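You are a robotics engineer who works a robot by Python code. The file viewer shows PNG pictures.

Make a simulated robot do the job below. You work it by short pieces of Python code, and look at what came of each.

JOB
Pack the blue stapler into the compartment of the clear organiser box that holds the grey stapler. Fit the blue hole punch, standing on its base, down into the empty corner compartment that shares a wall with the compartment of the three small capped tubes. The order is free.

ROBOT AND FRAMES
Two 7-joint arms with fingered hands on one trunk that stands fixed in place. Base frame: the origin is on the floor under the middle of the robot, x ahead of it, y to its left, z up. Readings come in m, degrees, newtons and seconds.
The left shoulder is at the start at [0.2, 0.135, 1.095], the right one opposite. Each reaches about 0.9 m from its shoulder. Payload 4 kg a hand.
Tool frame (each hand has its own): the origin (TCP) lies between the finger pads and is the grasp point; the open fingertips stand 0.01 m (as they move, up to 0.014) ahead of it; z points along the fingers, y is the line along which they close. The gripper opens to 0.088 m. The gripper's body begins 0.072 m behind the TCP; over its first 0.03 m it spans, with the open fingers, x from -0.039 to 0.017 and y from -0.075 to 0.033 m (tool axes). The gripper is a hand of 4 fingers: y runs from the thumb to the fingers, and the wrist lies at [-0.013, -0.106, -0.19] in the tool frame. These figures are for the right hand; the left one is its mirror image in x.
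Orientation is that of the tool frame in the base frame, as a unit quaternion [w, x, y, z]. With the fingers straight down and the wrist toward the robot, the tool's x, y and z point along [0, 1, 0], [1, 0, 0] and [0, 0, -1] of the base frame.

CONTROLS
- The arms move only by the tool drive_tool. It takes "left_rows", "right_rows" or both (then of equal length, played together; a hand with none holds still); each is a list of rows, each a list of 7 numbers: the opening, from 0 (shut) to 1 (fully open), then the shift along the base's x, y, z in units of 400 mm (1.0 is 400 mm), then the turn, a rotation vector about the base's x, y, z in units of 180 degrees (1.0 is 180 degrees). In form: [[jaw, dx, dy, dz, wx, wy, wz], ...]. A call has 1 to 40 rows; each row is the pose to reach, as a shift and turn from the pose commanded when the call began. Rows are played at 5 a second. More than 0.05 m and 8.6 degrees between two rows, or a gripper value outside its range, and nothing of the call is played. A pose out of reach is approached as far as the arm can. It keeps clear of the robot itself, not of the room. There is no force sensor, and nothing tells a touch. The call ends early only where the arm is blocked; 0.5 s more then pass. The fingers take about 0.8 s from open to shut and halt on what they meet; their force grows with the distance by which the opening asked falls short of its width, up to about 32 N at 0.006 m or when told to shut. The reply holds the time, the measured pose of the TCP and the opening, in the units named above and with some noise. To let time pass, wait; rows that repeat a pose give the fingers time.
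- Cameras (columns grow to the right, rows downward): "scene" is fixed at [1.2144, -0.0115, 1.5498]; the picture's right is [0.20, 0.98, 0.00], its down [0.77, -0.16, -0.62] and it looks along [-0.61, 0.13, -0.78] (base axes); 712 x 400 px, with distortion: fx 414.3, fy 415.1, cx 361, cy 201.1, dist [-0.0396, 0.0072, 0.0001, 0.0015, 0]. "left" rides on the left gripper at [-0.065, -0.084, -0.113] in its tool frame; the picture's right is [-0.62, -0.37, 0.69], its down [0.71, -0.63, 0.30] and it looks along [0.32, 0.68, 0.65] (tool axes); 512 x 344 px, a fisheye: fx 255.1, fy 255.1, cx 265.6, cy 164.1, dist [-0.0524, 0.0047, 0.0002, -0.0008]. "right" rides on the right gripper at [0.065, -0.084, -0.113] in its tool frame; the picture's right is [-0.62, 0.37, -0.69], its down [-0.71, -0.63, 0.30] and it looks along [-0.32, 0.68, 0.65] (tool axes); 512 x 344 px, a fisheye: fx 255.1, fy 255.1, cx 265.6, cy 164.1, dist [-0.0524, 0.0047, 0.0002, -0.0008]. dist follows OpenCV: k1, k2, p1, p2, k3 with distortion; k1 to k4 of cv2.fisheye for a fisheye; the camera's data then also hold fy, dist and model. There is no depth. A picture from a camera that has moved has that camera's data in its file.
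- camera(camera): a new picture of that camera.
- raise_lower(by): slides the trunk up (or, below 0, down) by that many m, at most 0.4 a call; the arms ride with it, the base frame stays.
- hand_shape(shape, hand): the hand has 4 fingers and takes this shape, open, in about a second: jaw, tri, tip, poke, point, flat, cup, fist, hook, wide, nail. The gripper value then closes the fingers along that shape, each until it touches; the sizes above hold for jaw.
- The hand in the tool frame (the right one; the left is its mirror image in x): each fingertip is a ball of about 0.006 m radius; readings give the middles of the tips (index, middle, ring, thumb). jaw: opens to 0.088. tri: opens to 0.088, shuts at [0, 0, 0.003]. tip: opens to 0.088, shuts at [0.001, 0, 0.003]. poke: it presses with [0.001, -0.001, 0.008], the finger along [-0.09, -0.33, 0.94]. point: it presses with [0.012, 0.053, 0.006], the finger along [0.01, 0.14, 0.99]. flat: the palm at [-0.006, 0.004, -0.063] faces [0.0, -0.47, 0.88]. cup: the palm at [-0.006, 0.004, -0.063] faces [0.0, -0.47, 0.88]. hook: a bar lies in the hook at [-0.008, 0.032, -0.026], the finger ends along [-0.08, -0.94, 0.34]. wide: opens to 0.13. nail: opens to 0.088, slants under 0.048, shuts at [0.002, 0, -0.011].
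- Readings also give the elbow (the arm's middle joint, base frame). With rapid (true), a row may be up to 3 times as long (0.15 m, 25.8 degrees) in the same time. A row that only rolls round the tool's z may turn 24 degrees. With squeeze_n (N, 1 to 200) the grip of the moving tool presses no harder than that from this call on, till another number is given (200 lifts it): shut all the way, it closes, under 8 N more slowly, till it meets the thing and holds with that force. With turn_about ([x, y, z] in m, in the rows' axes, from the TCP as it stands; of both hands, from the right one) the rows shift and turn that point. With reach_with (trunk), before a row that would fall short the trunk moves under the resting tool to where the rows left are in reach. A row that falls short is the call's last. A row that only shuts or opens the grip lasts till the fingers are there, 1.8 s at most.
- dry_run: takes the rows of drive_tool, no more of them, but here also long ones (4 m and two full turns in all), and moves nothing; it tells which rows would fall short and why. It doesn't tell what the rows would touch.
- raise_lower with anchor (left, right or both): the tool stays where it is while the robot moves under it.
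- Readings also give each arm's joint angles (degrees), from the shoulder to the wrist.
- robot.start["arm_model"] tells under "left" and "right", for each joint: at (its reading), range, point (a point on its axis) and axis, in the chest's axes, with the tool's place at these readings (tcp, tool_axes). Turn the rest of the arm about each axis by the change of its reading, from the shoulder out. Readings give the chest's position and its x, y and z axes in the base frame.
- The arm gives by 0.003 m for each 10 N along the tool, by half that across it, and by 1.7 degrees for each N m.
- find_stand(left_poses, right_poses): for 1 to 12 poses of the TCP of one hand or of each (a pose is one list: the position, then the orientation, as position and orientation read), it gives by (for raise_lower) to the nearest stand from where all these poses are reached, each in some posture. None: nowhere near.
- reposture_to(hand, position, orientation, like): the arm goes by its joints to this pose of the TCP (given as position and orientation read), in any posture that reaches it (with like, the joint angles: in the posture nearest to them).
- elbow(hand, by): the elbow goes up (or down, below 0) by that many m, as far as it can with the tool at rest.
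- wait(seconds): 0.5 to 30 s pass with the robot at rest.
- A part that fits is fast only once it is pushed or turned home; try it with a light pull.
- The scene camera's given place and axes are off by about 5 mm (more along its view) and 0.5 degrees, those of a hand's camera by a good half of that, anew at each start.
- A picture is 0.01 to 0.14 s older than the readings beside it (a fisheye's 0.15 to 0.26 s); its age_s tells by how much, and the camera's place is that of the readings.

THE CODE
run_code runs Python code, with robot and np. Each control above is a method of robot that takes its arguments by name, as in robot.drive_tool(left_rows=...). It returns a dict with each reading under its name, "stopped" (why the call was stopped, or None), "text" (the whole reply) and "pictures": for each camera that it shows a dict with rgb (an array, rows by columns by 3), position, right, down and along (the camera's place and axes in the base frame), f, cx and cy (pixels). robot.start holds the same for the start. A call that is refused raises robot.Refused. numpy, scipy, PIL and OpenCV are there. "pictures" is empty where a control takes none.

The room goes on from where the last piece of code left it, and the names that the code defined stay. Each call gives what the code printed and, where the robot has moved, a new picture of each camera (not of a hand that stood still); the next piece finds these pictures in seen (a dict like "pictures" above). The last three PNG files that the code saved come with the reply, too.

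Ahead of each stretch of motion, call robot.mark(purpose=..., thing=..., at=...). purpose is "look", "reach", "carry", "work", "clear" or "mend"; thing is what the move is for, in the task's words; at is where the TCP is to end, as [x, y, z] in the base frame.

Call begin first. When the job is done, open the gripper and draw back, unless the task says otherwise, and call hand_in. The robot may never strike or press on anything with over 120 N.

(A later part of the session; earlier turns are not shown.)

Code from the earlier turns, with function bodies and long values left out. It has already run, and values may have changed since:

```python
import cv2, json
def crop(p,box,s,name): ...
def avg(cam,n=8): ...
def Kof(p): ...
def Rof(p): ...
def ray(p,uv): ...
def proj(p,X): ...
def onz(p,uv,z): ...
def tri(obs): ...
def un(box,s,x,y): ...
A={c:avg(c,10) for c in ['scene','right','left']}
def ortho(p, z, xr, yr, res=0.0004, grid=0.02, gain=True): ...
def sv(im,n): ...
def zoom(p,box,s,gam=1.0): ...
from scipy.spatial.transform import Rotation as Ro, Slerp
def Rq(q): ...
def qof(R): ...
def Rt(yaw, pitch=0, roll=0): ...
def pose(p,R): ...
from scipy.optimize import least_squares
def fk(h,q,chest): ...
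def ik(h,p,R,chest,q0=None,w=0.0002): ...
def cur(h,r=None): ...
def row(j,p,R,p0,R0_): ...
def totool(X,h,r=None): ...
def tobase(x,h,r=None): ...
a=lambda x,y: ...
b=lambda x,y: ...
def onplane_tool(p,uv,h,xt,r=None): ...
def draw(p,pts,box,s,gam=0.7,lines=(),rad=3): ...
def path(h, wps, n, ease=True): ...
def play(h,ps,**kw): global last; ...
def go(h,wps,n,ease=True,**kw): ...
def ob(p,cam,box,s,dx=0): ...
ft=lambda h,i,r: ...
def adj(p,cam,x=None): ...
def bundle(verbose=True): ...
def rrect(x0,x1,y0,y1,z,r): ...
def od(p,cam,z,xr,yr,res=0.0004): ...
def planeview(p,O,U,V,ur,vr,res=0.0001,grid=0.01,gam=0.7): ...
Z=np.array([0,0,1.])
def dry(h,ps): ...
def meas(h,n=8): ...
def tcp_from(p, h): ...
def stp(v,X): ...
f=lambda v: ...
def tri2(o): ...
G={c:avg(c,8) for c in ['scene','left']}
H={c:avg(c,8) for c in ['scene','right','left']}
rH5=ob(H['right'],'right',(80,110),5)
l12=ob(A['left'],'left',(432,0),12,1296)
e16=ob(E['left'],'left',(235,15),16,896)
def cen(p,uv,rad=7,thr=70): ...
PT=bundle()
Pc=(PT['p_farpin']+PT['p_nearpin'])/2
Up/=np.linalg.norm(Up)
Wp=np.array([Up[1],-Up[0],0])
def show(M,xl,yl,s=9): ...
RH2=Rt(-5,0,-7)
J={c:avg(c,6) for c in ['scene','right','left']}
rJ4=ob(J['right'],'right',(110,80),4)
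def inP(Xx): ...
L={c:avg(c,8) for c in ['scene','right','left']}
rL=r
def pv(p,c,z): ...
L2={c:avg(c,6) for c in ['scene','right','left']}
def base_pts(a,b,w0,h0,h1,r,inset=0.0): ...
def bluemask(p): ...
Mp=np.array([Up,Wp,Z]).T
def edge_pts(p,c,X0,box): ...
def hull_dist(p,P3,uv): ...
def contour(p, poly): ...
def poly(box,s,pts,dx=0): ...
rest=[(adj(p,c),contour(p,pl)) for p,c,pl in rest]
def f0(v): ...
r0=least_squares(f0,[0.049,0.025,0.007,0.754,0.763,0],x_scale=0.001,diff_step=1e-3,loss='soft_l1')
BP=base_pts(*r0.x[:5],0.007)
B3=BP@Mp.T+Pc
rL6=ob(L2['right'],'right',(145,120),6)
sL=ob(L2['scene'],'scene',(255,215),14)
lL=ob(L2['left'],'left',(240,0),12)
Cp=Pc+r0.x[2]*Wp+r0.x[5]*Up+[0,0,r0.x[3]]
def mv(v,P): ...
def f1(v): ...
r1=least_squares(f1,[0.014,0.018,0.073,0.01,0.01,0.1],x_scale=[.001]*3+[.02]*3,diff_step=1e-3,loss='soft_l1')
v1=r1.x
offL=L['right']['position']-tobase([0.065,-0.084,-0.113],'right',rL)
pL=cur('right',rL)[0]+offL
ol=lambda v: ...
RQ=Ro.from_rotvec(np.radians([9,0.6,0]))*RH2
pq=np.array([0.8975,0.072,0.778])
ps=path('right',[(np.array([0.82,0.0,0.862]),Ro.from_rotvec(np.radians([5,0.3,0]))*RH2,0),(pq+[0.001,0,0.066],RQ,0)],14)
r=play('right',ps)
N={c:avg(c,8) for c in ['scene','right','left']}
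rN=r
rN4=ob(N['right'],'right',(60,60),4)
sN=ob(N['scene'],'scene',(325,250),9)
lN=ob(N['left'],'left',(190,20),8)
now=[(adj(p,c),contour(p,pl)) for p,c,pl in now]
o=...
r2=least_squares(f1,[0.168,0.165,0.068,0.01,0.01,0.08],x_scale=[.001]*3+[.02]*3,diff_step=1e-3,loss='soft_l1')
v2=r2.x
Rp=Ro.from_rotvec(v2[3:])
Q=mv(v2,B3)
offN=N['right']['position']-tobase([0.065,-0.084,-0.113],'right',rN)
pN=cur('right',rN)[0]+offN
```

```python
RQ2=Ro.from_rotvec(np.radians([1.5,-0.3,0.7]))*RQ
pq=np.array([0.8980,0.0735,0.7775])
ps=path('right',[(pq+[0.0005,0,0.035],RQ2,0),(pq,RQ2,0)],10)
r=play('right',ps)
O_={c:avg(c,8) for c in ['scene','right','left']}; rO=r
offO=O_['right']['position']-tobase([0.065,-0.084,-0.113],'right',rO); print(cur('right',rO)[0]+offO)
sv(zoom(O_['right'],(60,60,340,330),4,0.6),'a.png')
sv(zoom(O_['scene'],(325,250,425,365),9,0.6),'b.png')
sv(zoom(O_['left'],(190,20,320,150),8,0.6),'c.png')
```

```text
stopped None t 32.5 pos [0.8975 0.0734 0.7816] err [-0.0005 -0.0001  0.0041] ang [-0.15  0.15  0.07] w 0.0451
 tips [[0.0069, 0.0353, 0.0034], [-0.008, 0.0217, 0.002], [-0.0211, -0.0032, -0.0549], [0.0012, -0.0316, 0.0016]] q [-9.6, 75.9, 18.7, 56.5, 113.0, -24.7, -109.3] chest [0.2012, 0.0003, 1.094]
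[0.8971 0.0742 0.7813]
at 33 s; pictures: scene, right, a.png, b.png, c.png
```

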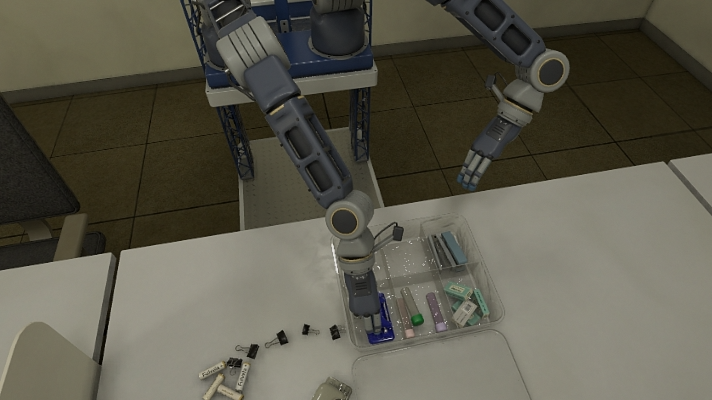

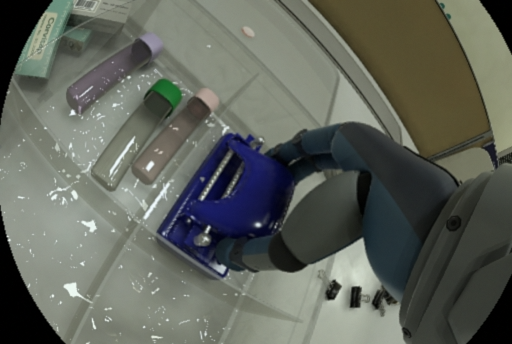

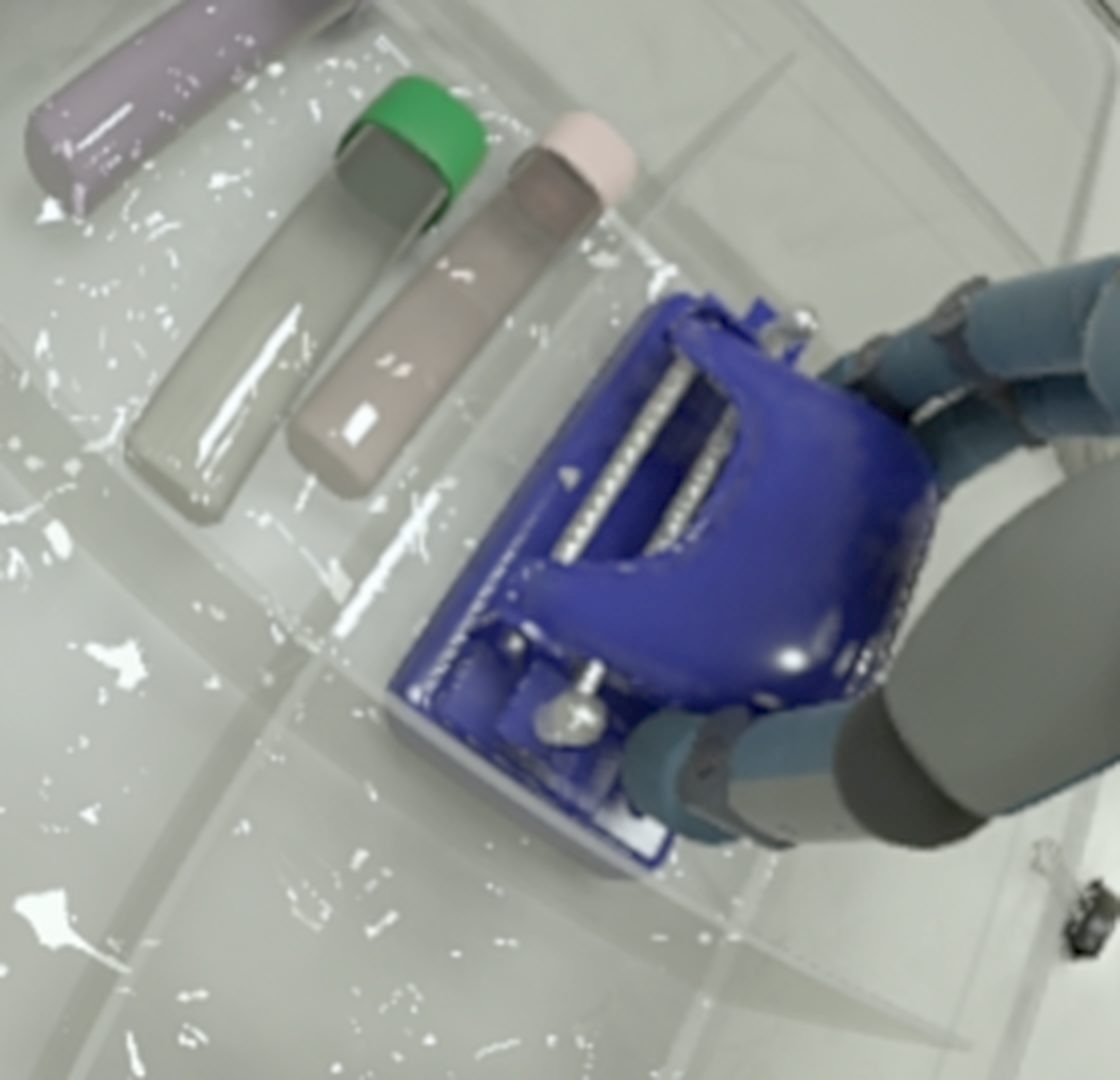

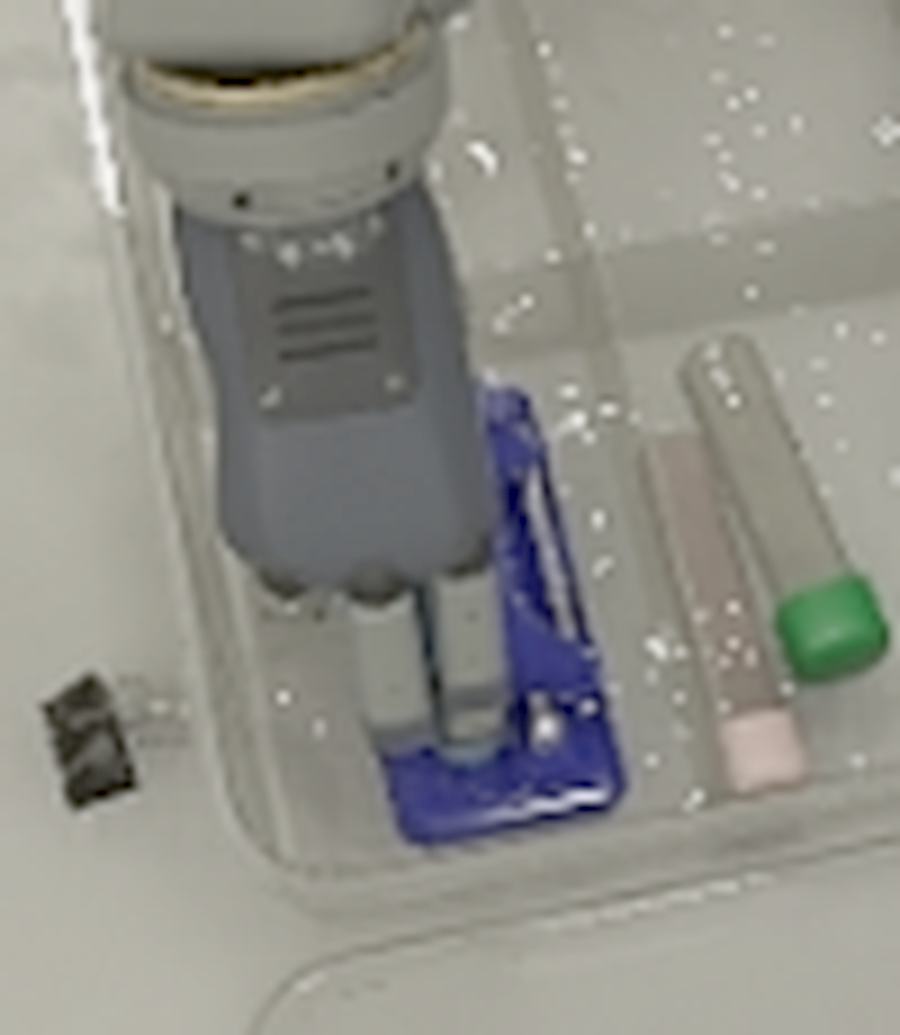

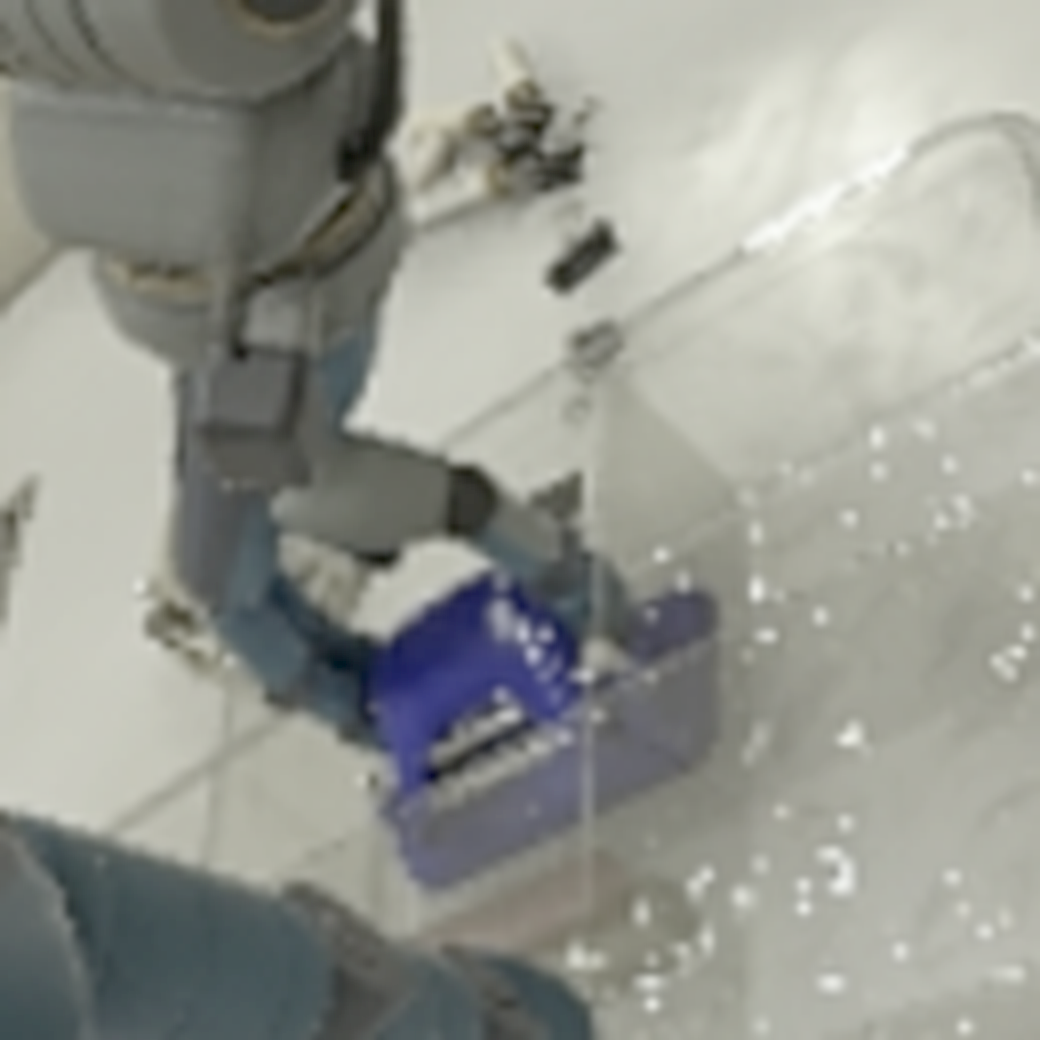

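```python
pq2=pq+[0,0,-0.0035]
r=play('right',[(pq+[0,0,-0.002],RQ2,0),(pq2,RQ2,0)])
retR=np.array([0.76,-0.10,0.95])
robot.mark(purpose='clear',thing='blue hole punch',at=list(map(float,retR)))
pq3=pq2+[0.0025,0,0]
r=play('right',[(pq2,RQ2,0.58),(pq2+[0.001,0,0],RQ2,0.70),(pq3,RQ2,0.84),(pq3,RQ2,0.84)])
P_={c:avg(c,6) for c in ['scene','right','left']}; rP=r
sv(zoom(P_['right'],(60,60,340,330),4,0.6),'a.png')
sv(zoom(P_['scene'],(325,250,425,365),9,0.6),'b.png')
sv(zoom(P_['left'],(190,20,320,150),8,0.6),'c.png')
```

```text
stopped None t 33.2 pos [0.8976 0.0727 0.7802] err [-0.0004 -0.0008  0.0062] ang [ 0.17 -0.02  0.06] w 0.0442
 tips [[0.0068, 0.034, 0.0029], [-0.008, 0.0217, 0.002], [-0.0211, -0.0032, -0.0549], [0.0012, -0.0316, 0.0016]] q [-9.6, 76.1, 18.6, 56.4, 112.8, -24.5, -108.9] chest [0.201, 0.0003, 1.094]
stopped None t 34.6 pos [0.8985 0.073  0.7759] err [-0.002  -0.0005  0.0019] ang [0.01 0.14 0.06] w 0.0729
 tips [[0.007, 0.0439, 0.0034], [-0.0083, 0.0421, 0.0036], [-0.0214, -0.0058, -0.0484], [0.0005, -0.044, 0.0025]] q [-9.4, 77.0, 19.2, 55.1, 113.1, -25.0, -110.2] chest [0.2012, 0.0003, 1.0939]
at 35 s; pictures: scene, right, a.png, b.png, c.png
```

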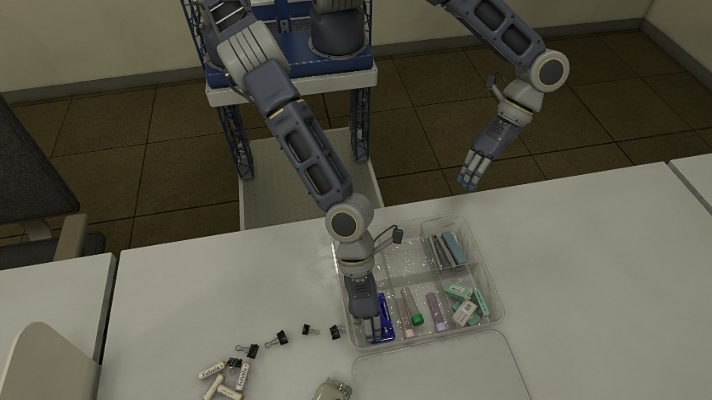

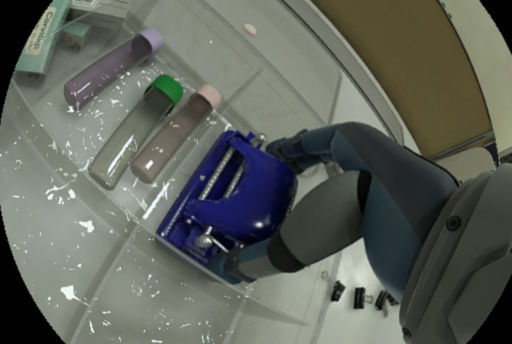

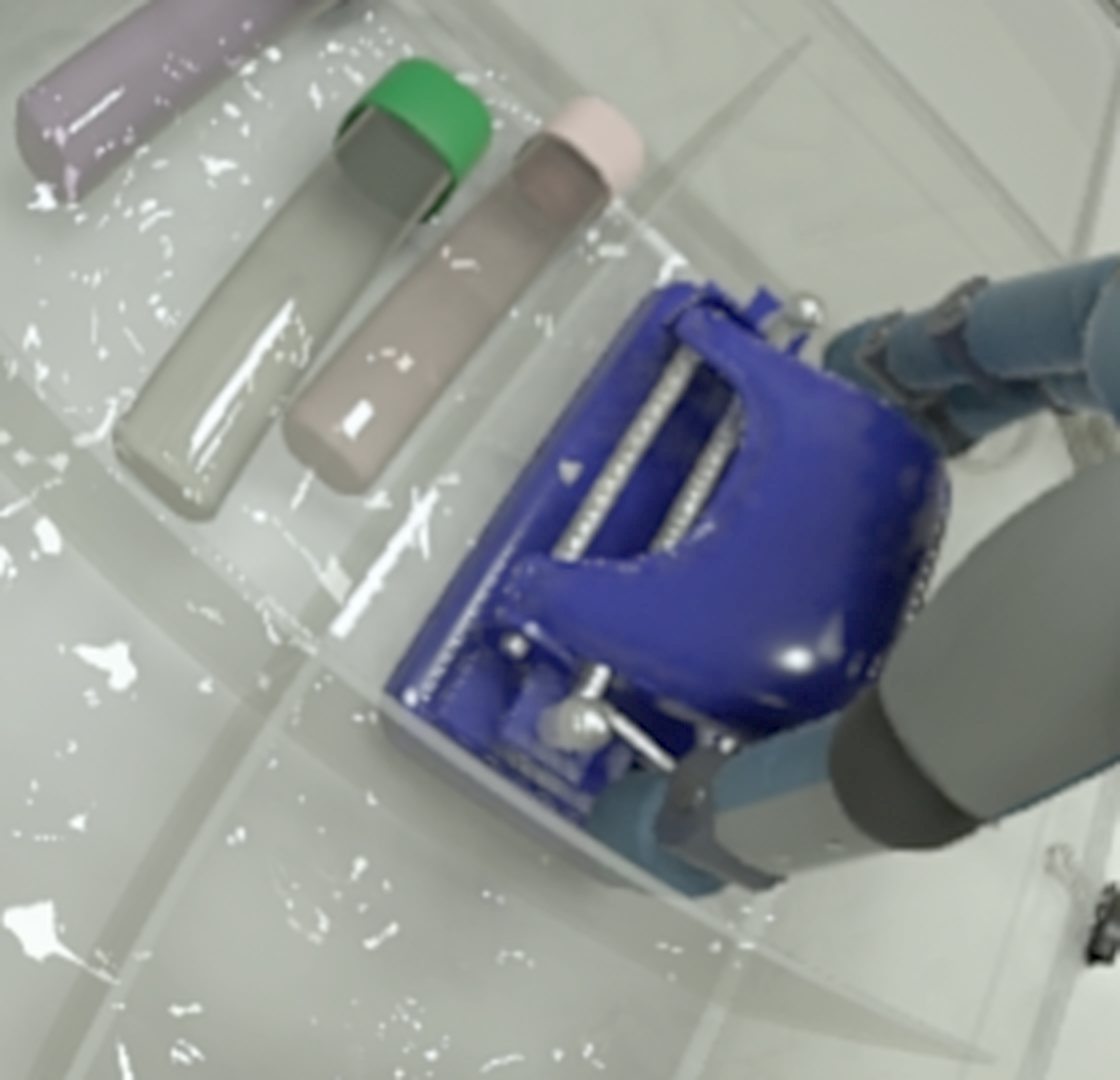

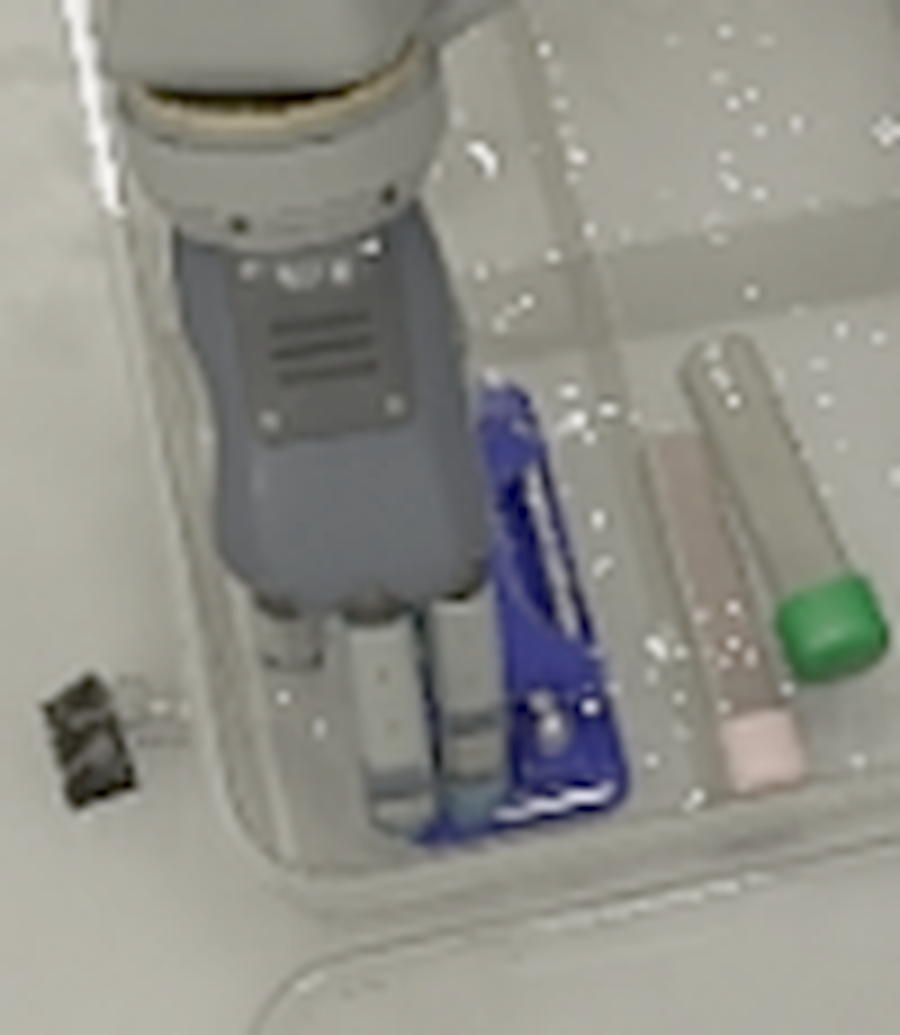

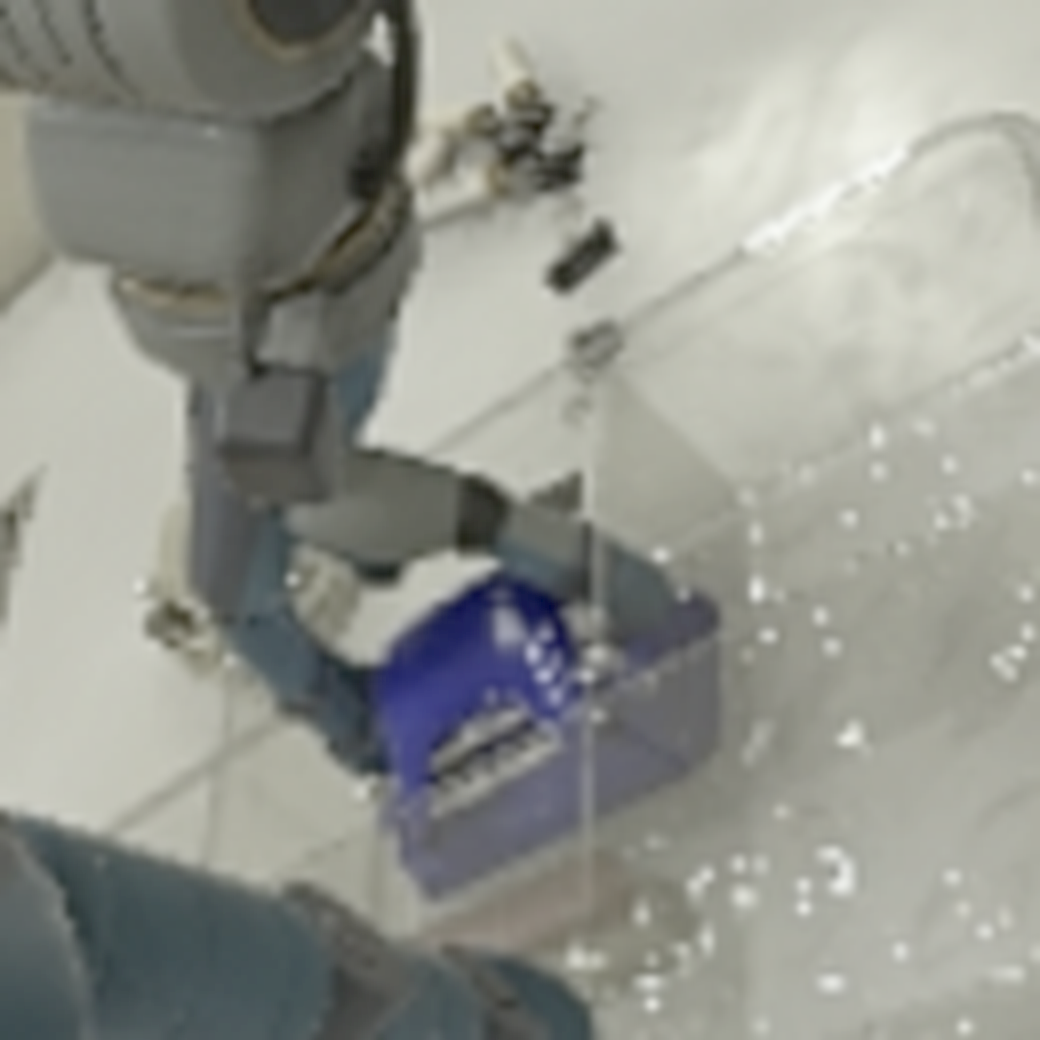

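```python
ps=path('right',[(pq3+[0.002,0,0.025],RQ2,0.85),(pq3+[0.0,-0.003,0.07],RQ2,0.87),(np.array([0.86,0.025,0.905]),Rt(-3),1.0),(retR,Rt(0),1.0)],16)
for p,R,j in ps[:7]: print(p,j)
dry('right',ps)
r=play('right',ps)
Q_={c:avg(c,8) for c in ['scene','right','left']}; rQ=r
sv(zoom(Q_['scene'],(255,190,525,370),5,0.8),'a.png')
sv(zoom(Q_['left'],(190,20,370,240),5,0.7),'b.png')
sv(zoom(Q_['right'],(10,0,260,180),5,0.7),'c.png')
```

```text
[0.9014 0.0735 0.7816] 0.8429472304475686
[0.9024 0.0735 0.7939] 0.8478802643103768
[0.9023 0.0732 0.811 ] 0.8545754118797511
[0.9014 0.0718 0.8326] 0.8630662797268451
[0.8987 0.0683 0.8533] 0.8811799293256283
[0.889  0.0575 0.8738] 0.92686336884344
[0.8738 0.0406 0.8925] 0.9790427101411617
every row is in reach
right fingertips at the last pose, as now bent (base frame): [[0.803, -0.093, 0.949], [0.801, -0.108, 0.948], [0.754, -0.121, 1.0], [0.715, -0.1, 0.95]]
stopped None t 38.4 pos [ 0.7602 -0.1013  0.9527] err [ 0.0002 -0.0013  0.0027] ang [-0.08  0.08 -0.16] w 0.086
 tips [[0.0081, 0.0489, 0.0021], [-0.0081, 0.0502, 0.0036], [-0.0204, -0.0062, -0.0465], [-0.0001, -0.0501, 0.0006]] q [-1.6, 33.4, 1.6, 109.1, 101.1, -2.7, -99.3] chest [0.2011, 0.0003, 1.0938]
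at 38 s; pictures: scene, right, a.png, b.png, c.png
```

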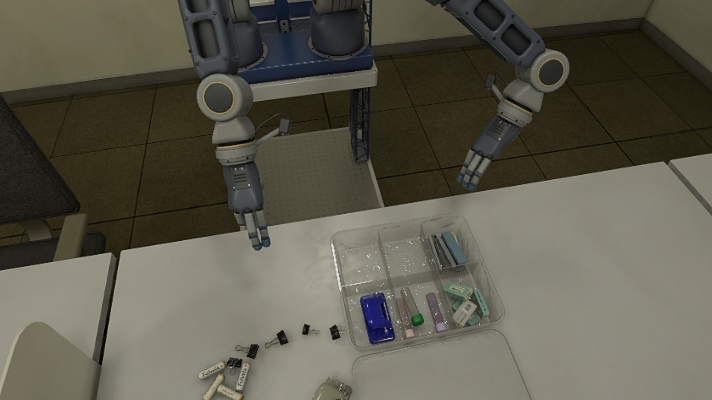

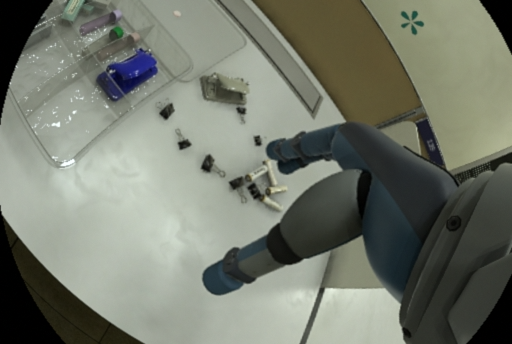

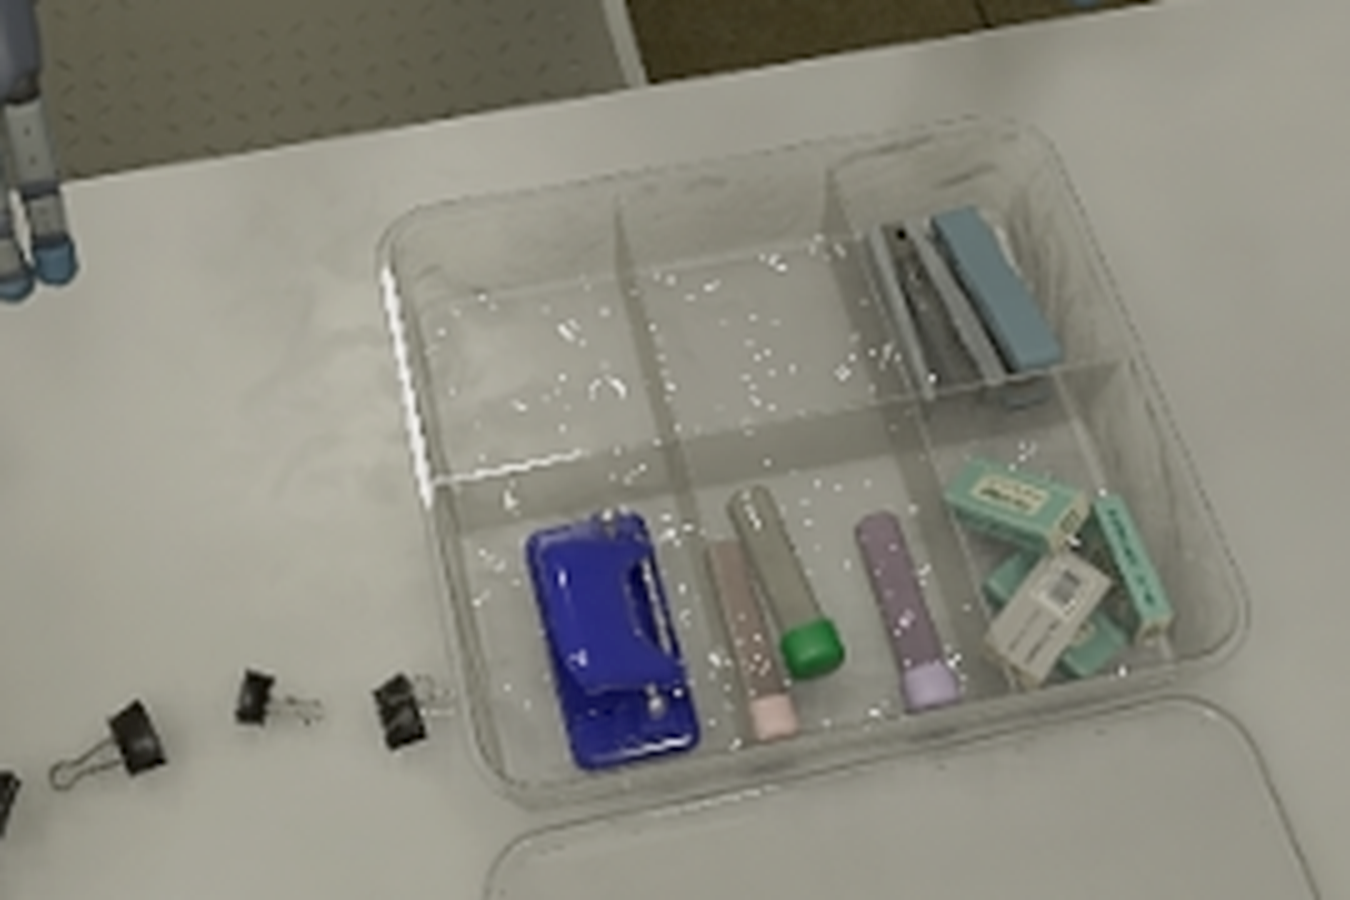

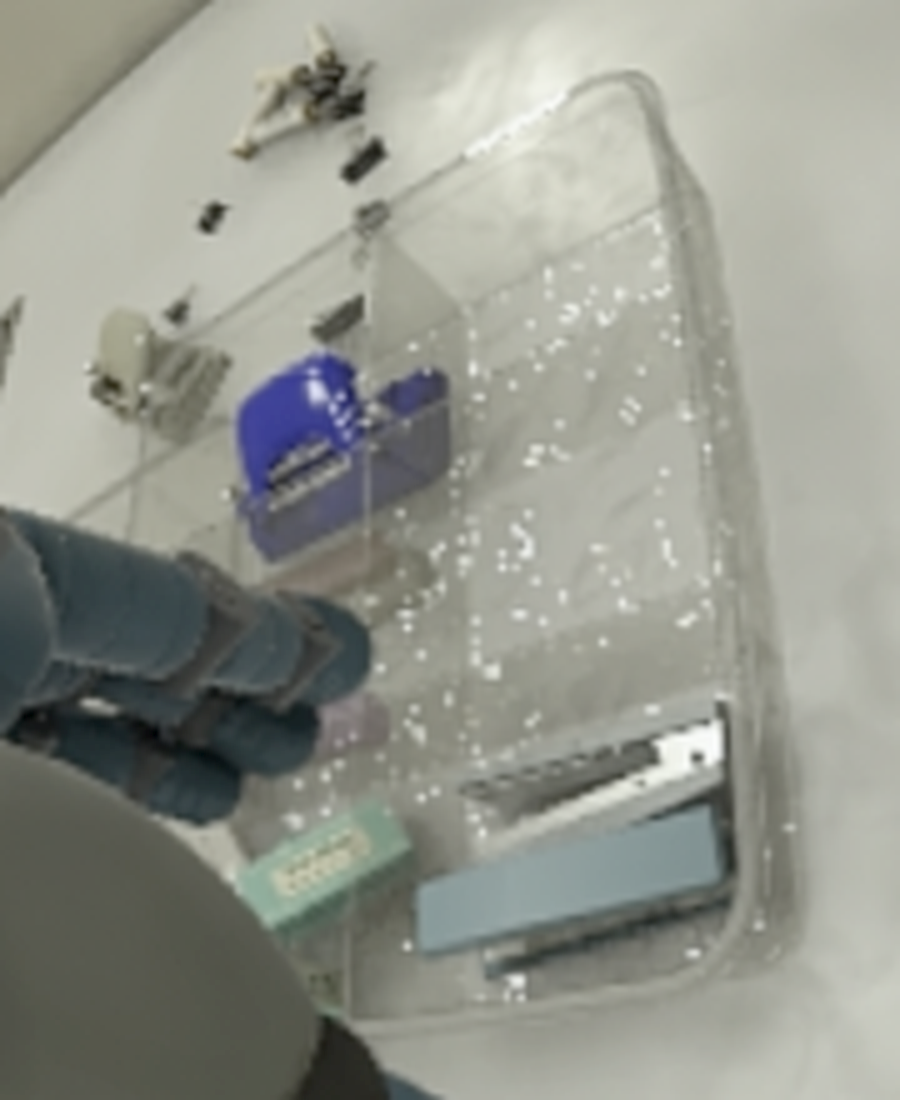

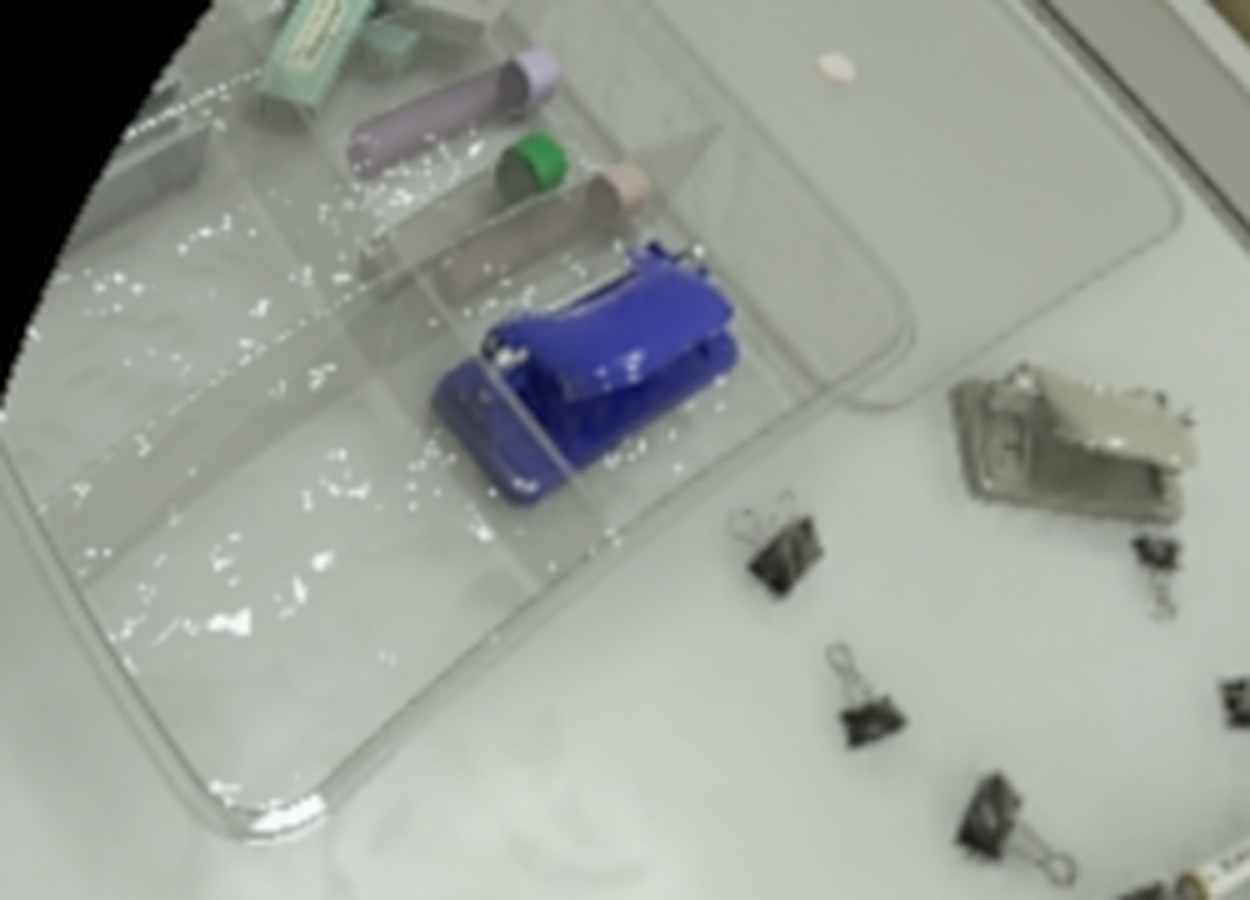

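```python
sQ=ob(Q_['scene'],'scene',(255,190),5); lQ=ob(Q_['left'],'left',(190,20),5); rQ5=ob(Q_['right'],'right',(10,0),5)
for nm,o_ in [('near pin',[sQ(606,518),lQ(372,412),rQ5(495,345)]),('far pin',[sQ(655,702),lQ(228,493),rQ5(700,252)]),
              ('stapler rear top',[sQ(932,217),lQ(710,808)]),('stapler rear top2',[sQ(974,207),lQ(720,876)]),('stapler front top',[sQ(1060,358),lQ(420,953)]),('stapler front top2',[sQ(1014,370),lQ(418,886)])]:
    print(nm,tri2(o_))
now=[(Q_['scene'],'scene',poly((255,190),5,[(540,690),(590,690),(590,745),(675,730),(665,660),(700,650),(720,760),(570,790)])),
     (Q_['right'],'right',poly((10,0),5,[(580,440),(720,345),(760,345),(750,390),(595,490)]))]
now=[(adj(p,c),contour(p,pl)) for p,c,pl in now]
o=[('p_nearpin',sQ(606,518)),('p_nearpin',lQ(372,412)),('p_nearpin',rQ5(495,345)),('p_farpin',sQ(655,702)),('p_farpin',lQ(228,493)),('p_farpin',rQ5(700,252))]
r3=least_squares(f1,[0.168,0.165,0.003,0.01,0.01,0.08],x_scale=[.001]*3+[.02]*3,diff_step=1e-3,loss='soft_l1'); print(mv(r3.x,Cp),np.degrees(r3.x[3:]),Cp)
```

```text
near pin (array([0.8597, 0.0995, 0.7871]), [array([ 1.2, -1.4]), array([-0.2,  0.7]), array([1.9, 1.9])])
far pin (array([0.9393, 0.0982, 0.7867]), [array([-0.1, -0.1]), array([-0. ,  0.1]), array([0.1, 0. ])])
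stapler rear top (array([0.7434, 0.2725, 0.778 ]), [array([-0.3, -0.1]), array([-0.2,  0.5])])
stapler rear top2 (array([0.7419, 0.2917, 0.7787]), [array([-0.7, -0.2]), array([-0.6,  1.3])])
stapler front top (array([0.8296, 0.2987, 0.7902]), [array([-0.4, -0.1]), array([-0.2,  0.5])])
stapler front top2 (array([0.8312, 0.2785, 0.7896]), [array([-0.1, -0. ]), array([-0.1,  0.1])])
[0.8987 0.0899 0.7583] [-7.419   3.2496  6.6287] [ 0.7332 -0.0755  0.7552]
at 38 s; pictures: none, as the robot has not moved
```

```python
sv(np.hstack([zoom(Q_['scene'],(352,285,402,350),13,0.5),zoom(Q_['right'],(90,42,165,107),13,0.5)]),'a.png')
rP4=ob(P_['right'],'right',(60,60),4)
def fitpose(now_,o_,level=False):
    global now,o
    now,o=now_,o_
    if level:
        g=lambda v:np.r_[v[:3],0,0,v[3]]
        rr=least_squares(lambda v:f1(g(v)),[0.168,0.165,0.003,0.08],x_scale=[.001]*3+[.02],diff_step=1e-3,loss='soft_l1'); return g(rr.x),rr.cost
    rr=least_squares(f1,[0.168,0.165,0.003,0.01,0.01,0.08],x_scale=[.001]*3+[.02]*3,diff_step=1e-3,loss='soft_l1'); return rr.x,rr.cost
nw=[(Q_['scene'],'scene',poly((255,190),5,[(540,690),(590,690),(590,745),(675,730),(665,660),(700,650),(720,760),(570,790)])),
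     (Q_['right'],'right',poly((10,0),5,[(580,440),(720,345),(760,345),(750,390),(595,490)])),
     (Q_['right'],'right',poly((10,0),5,[(415,410),(450,395),(530,480),(525,520),(490,510)])),
     (P_['right'],'right',poly((60,60),4,[(630,270),(680,320),(430,690),(370,660)])),
     (Q_['left'],'left',poly((190,20),5,[(265,545),(430,460),(450,490),(275,575)]))]
nw=[(adj(p,c),contour(p,pl)) for p,c,pl in nw]
oo=[('p_nearpin',sQ(606,518)),('p_nearpin',lQ(372,412)),('p_nearpin',rQ5(495,345)),('p_farpin',sQ(655,702)),('p_farpin',lQ(228,493)),('p_farpin',rQ5(700,252)),
    ('p_nearpin',rP4(583,722)),('p_farpin',rP4(805,312)),('p_dot',rP4(515,643)),('p_rod_near',rP4(562,555)),('p_rod_far',rP4(686,358))]
for lv in [False,True]:
    v,cst=fitpose(nw,oo,lv); print(lv,mv(v,Cp),np.degrees(v[3:]),cst)
sv(np.hstack([draw(adj(Q_['scene'],'scene'),[],(352,285,402,350),13,0.5,ol(v)),draw(adj(Q_['right'],'right'),[],(90,42,165,107),13,0.5,ol(v))]),'b.png')
```

```text
False [0.8995 0.0898 0.7585] [-6.0773  0.4469  7.5407] 133.46581754377777
True [0.8996 0.0908 0.7578] [0.     0.     7.7499] 143.58613257044283
at 38 s; pictures: a.png, b.png
```

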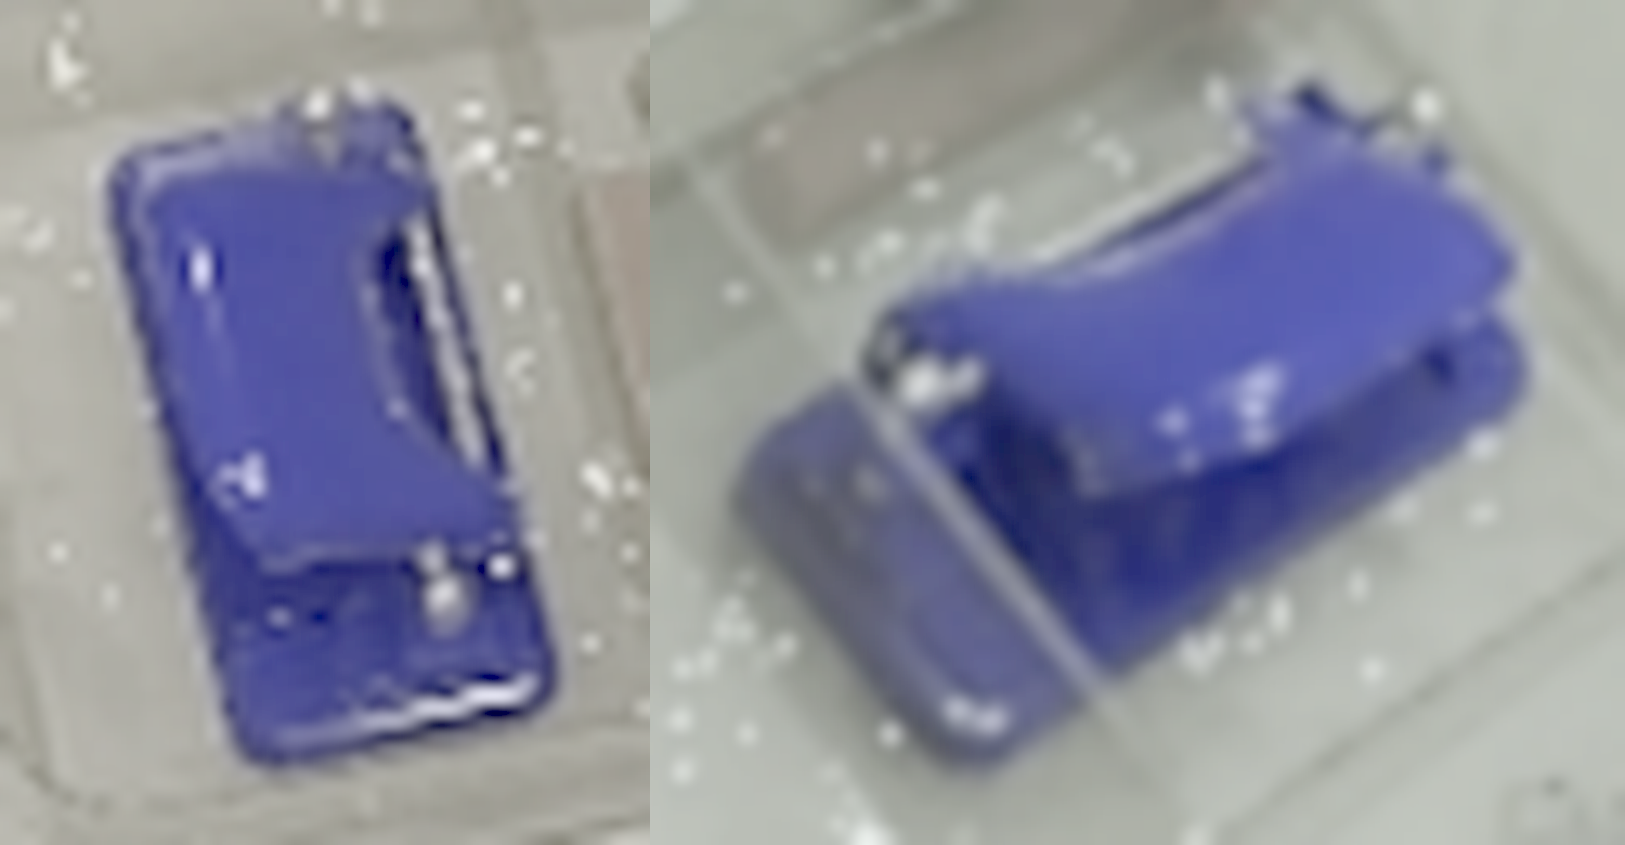

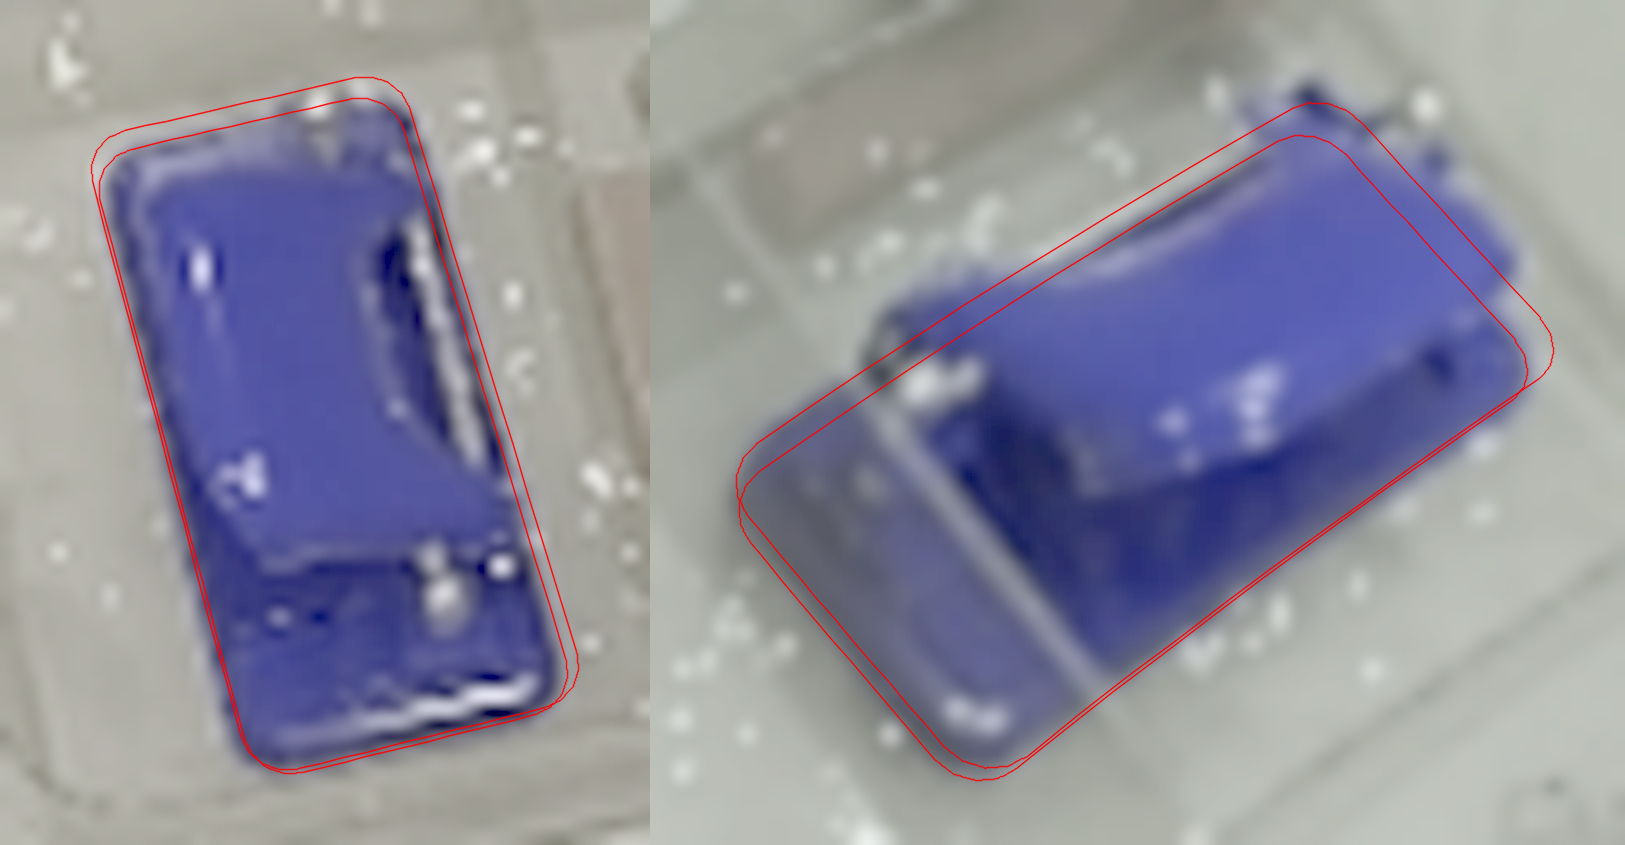

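Request:
hand_in()

```text
Handed in.
```

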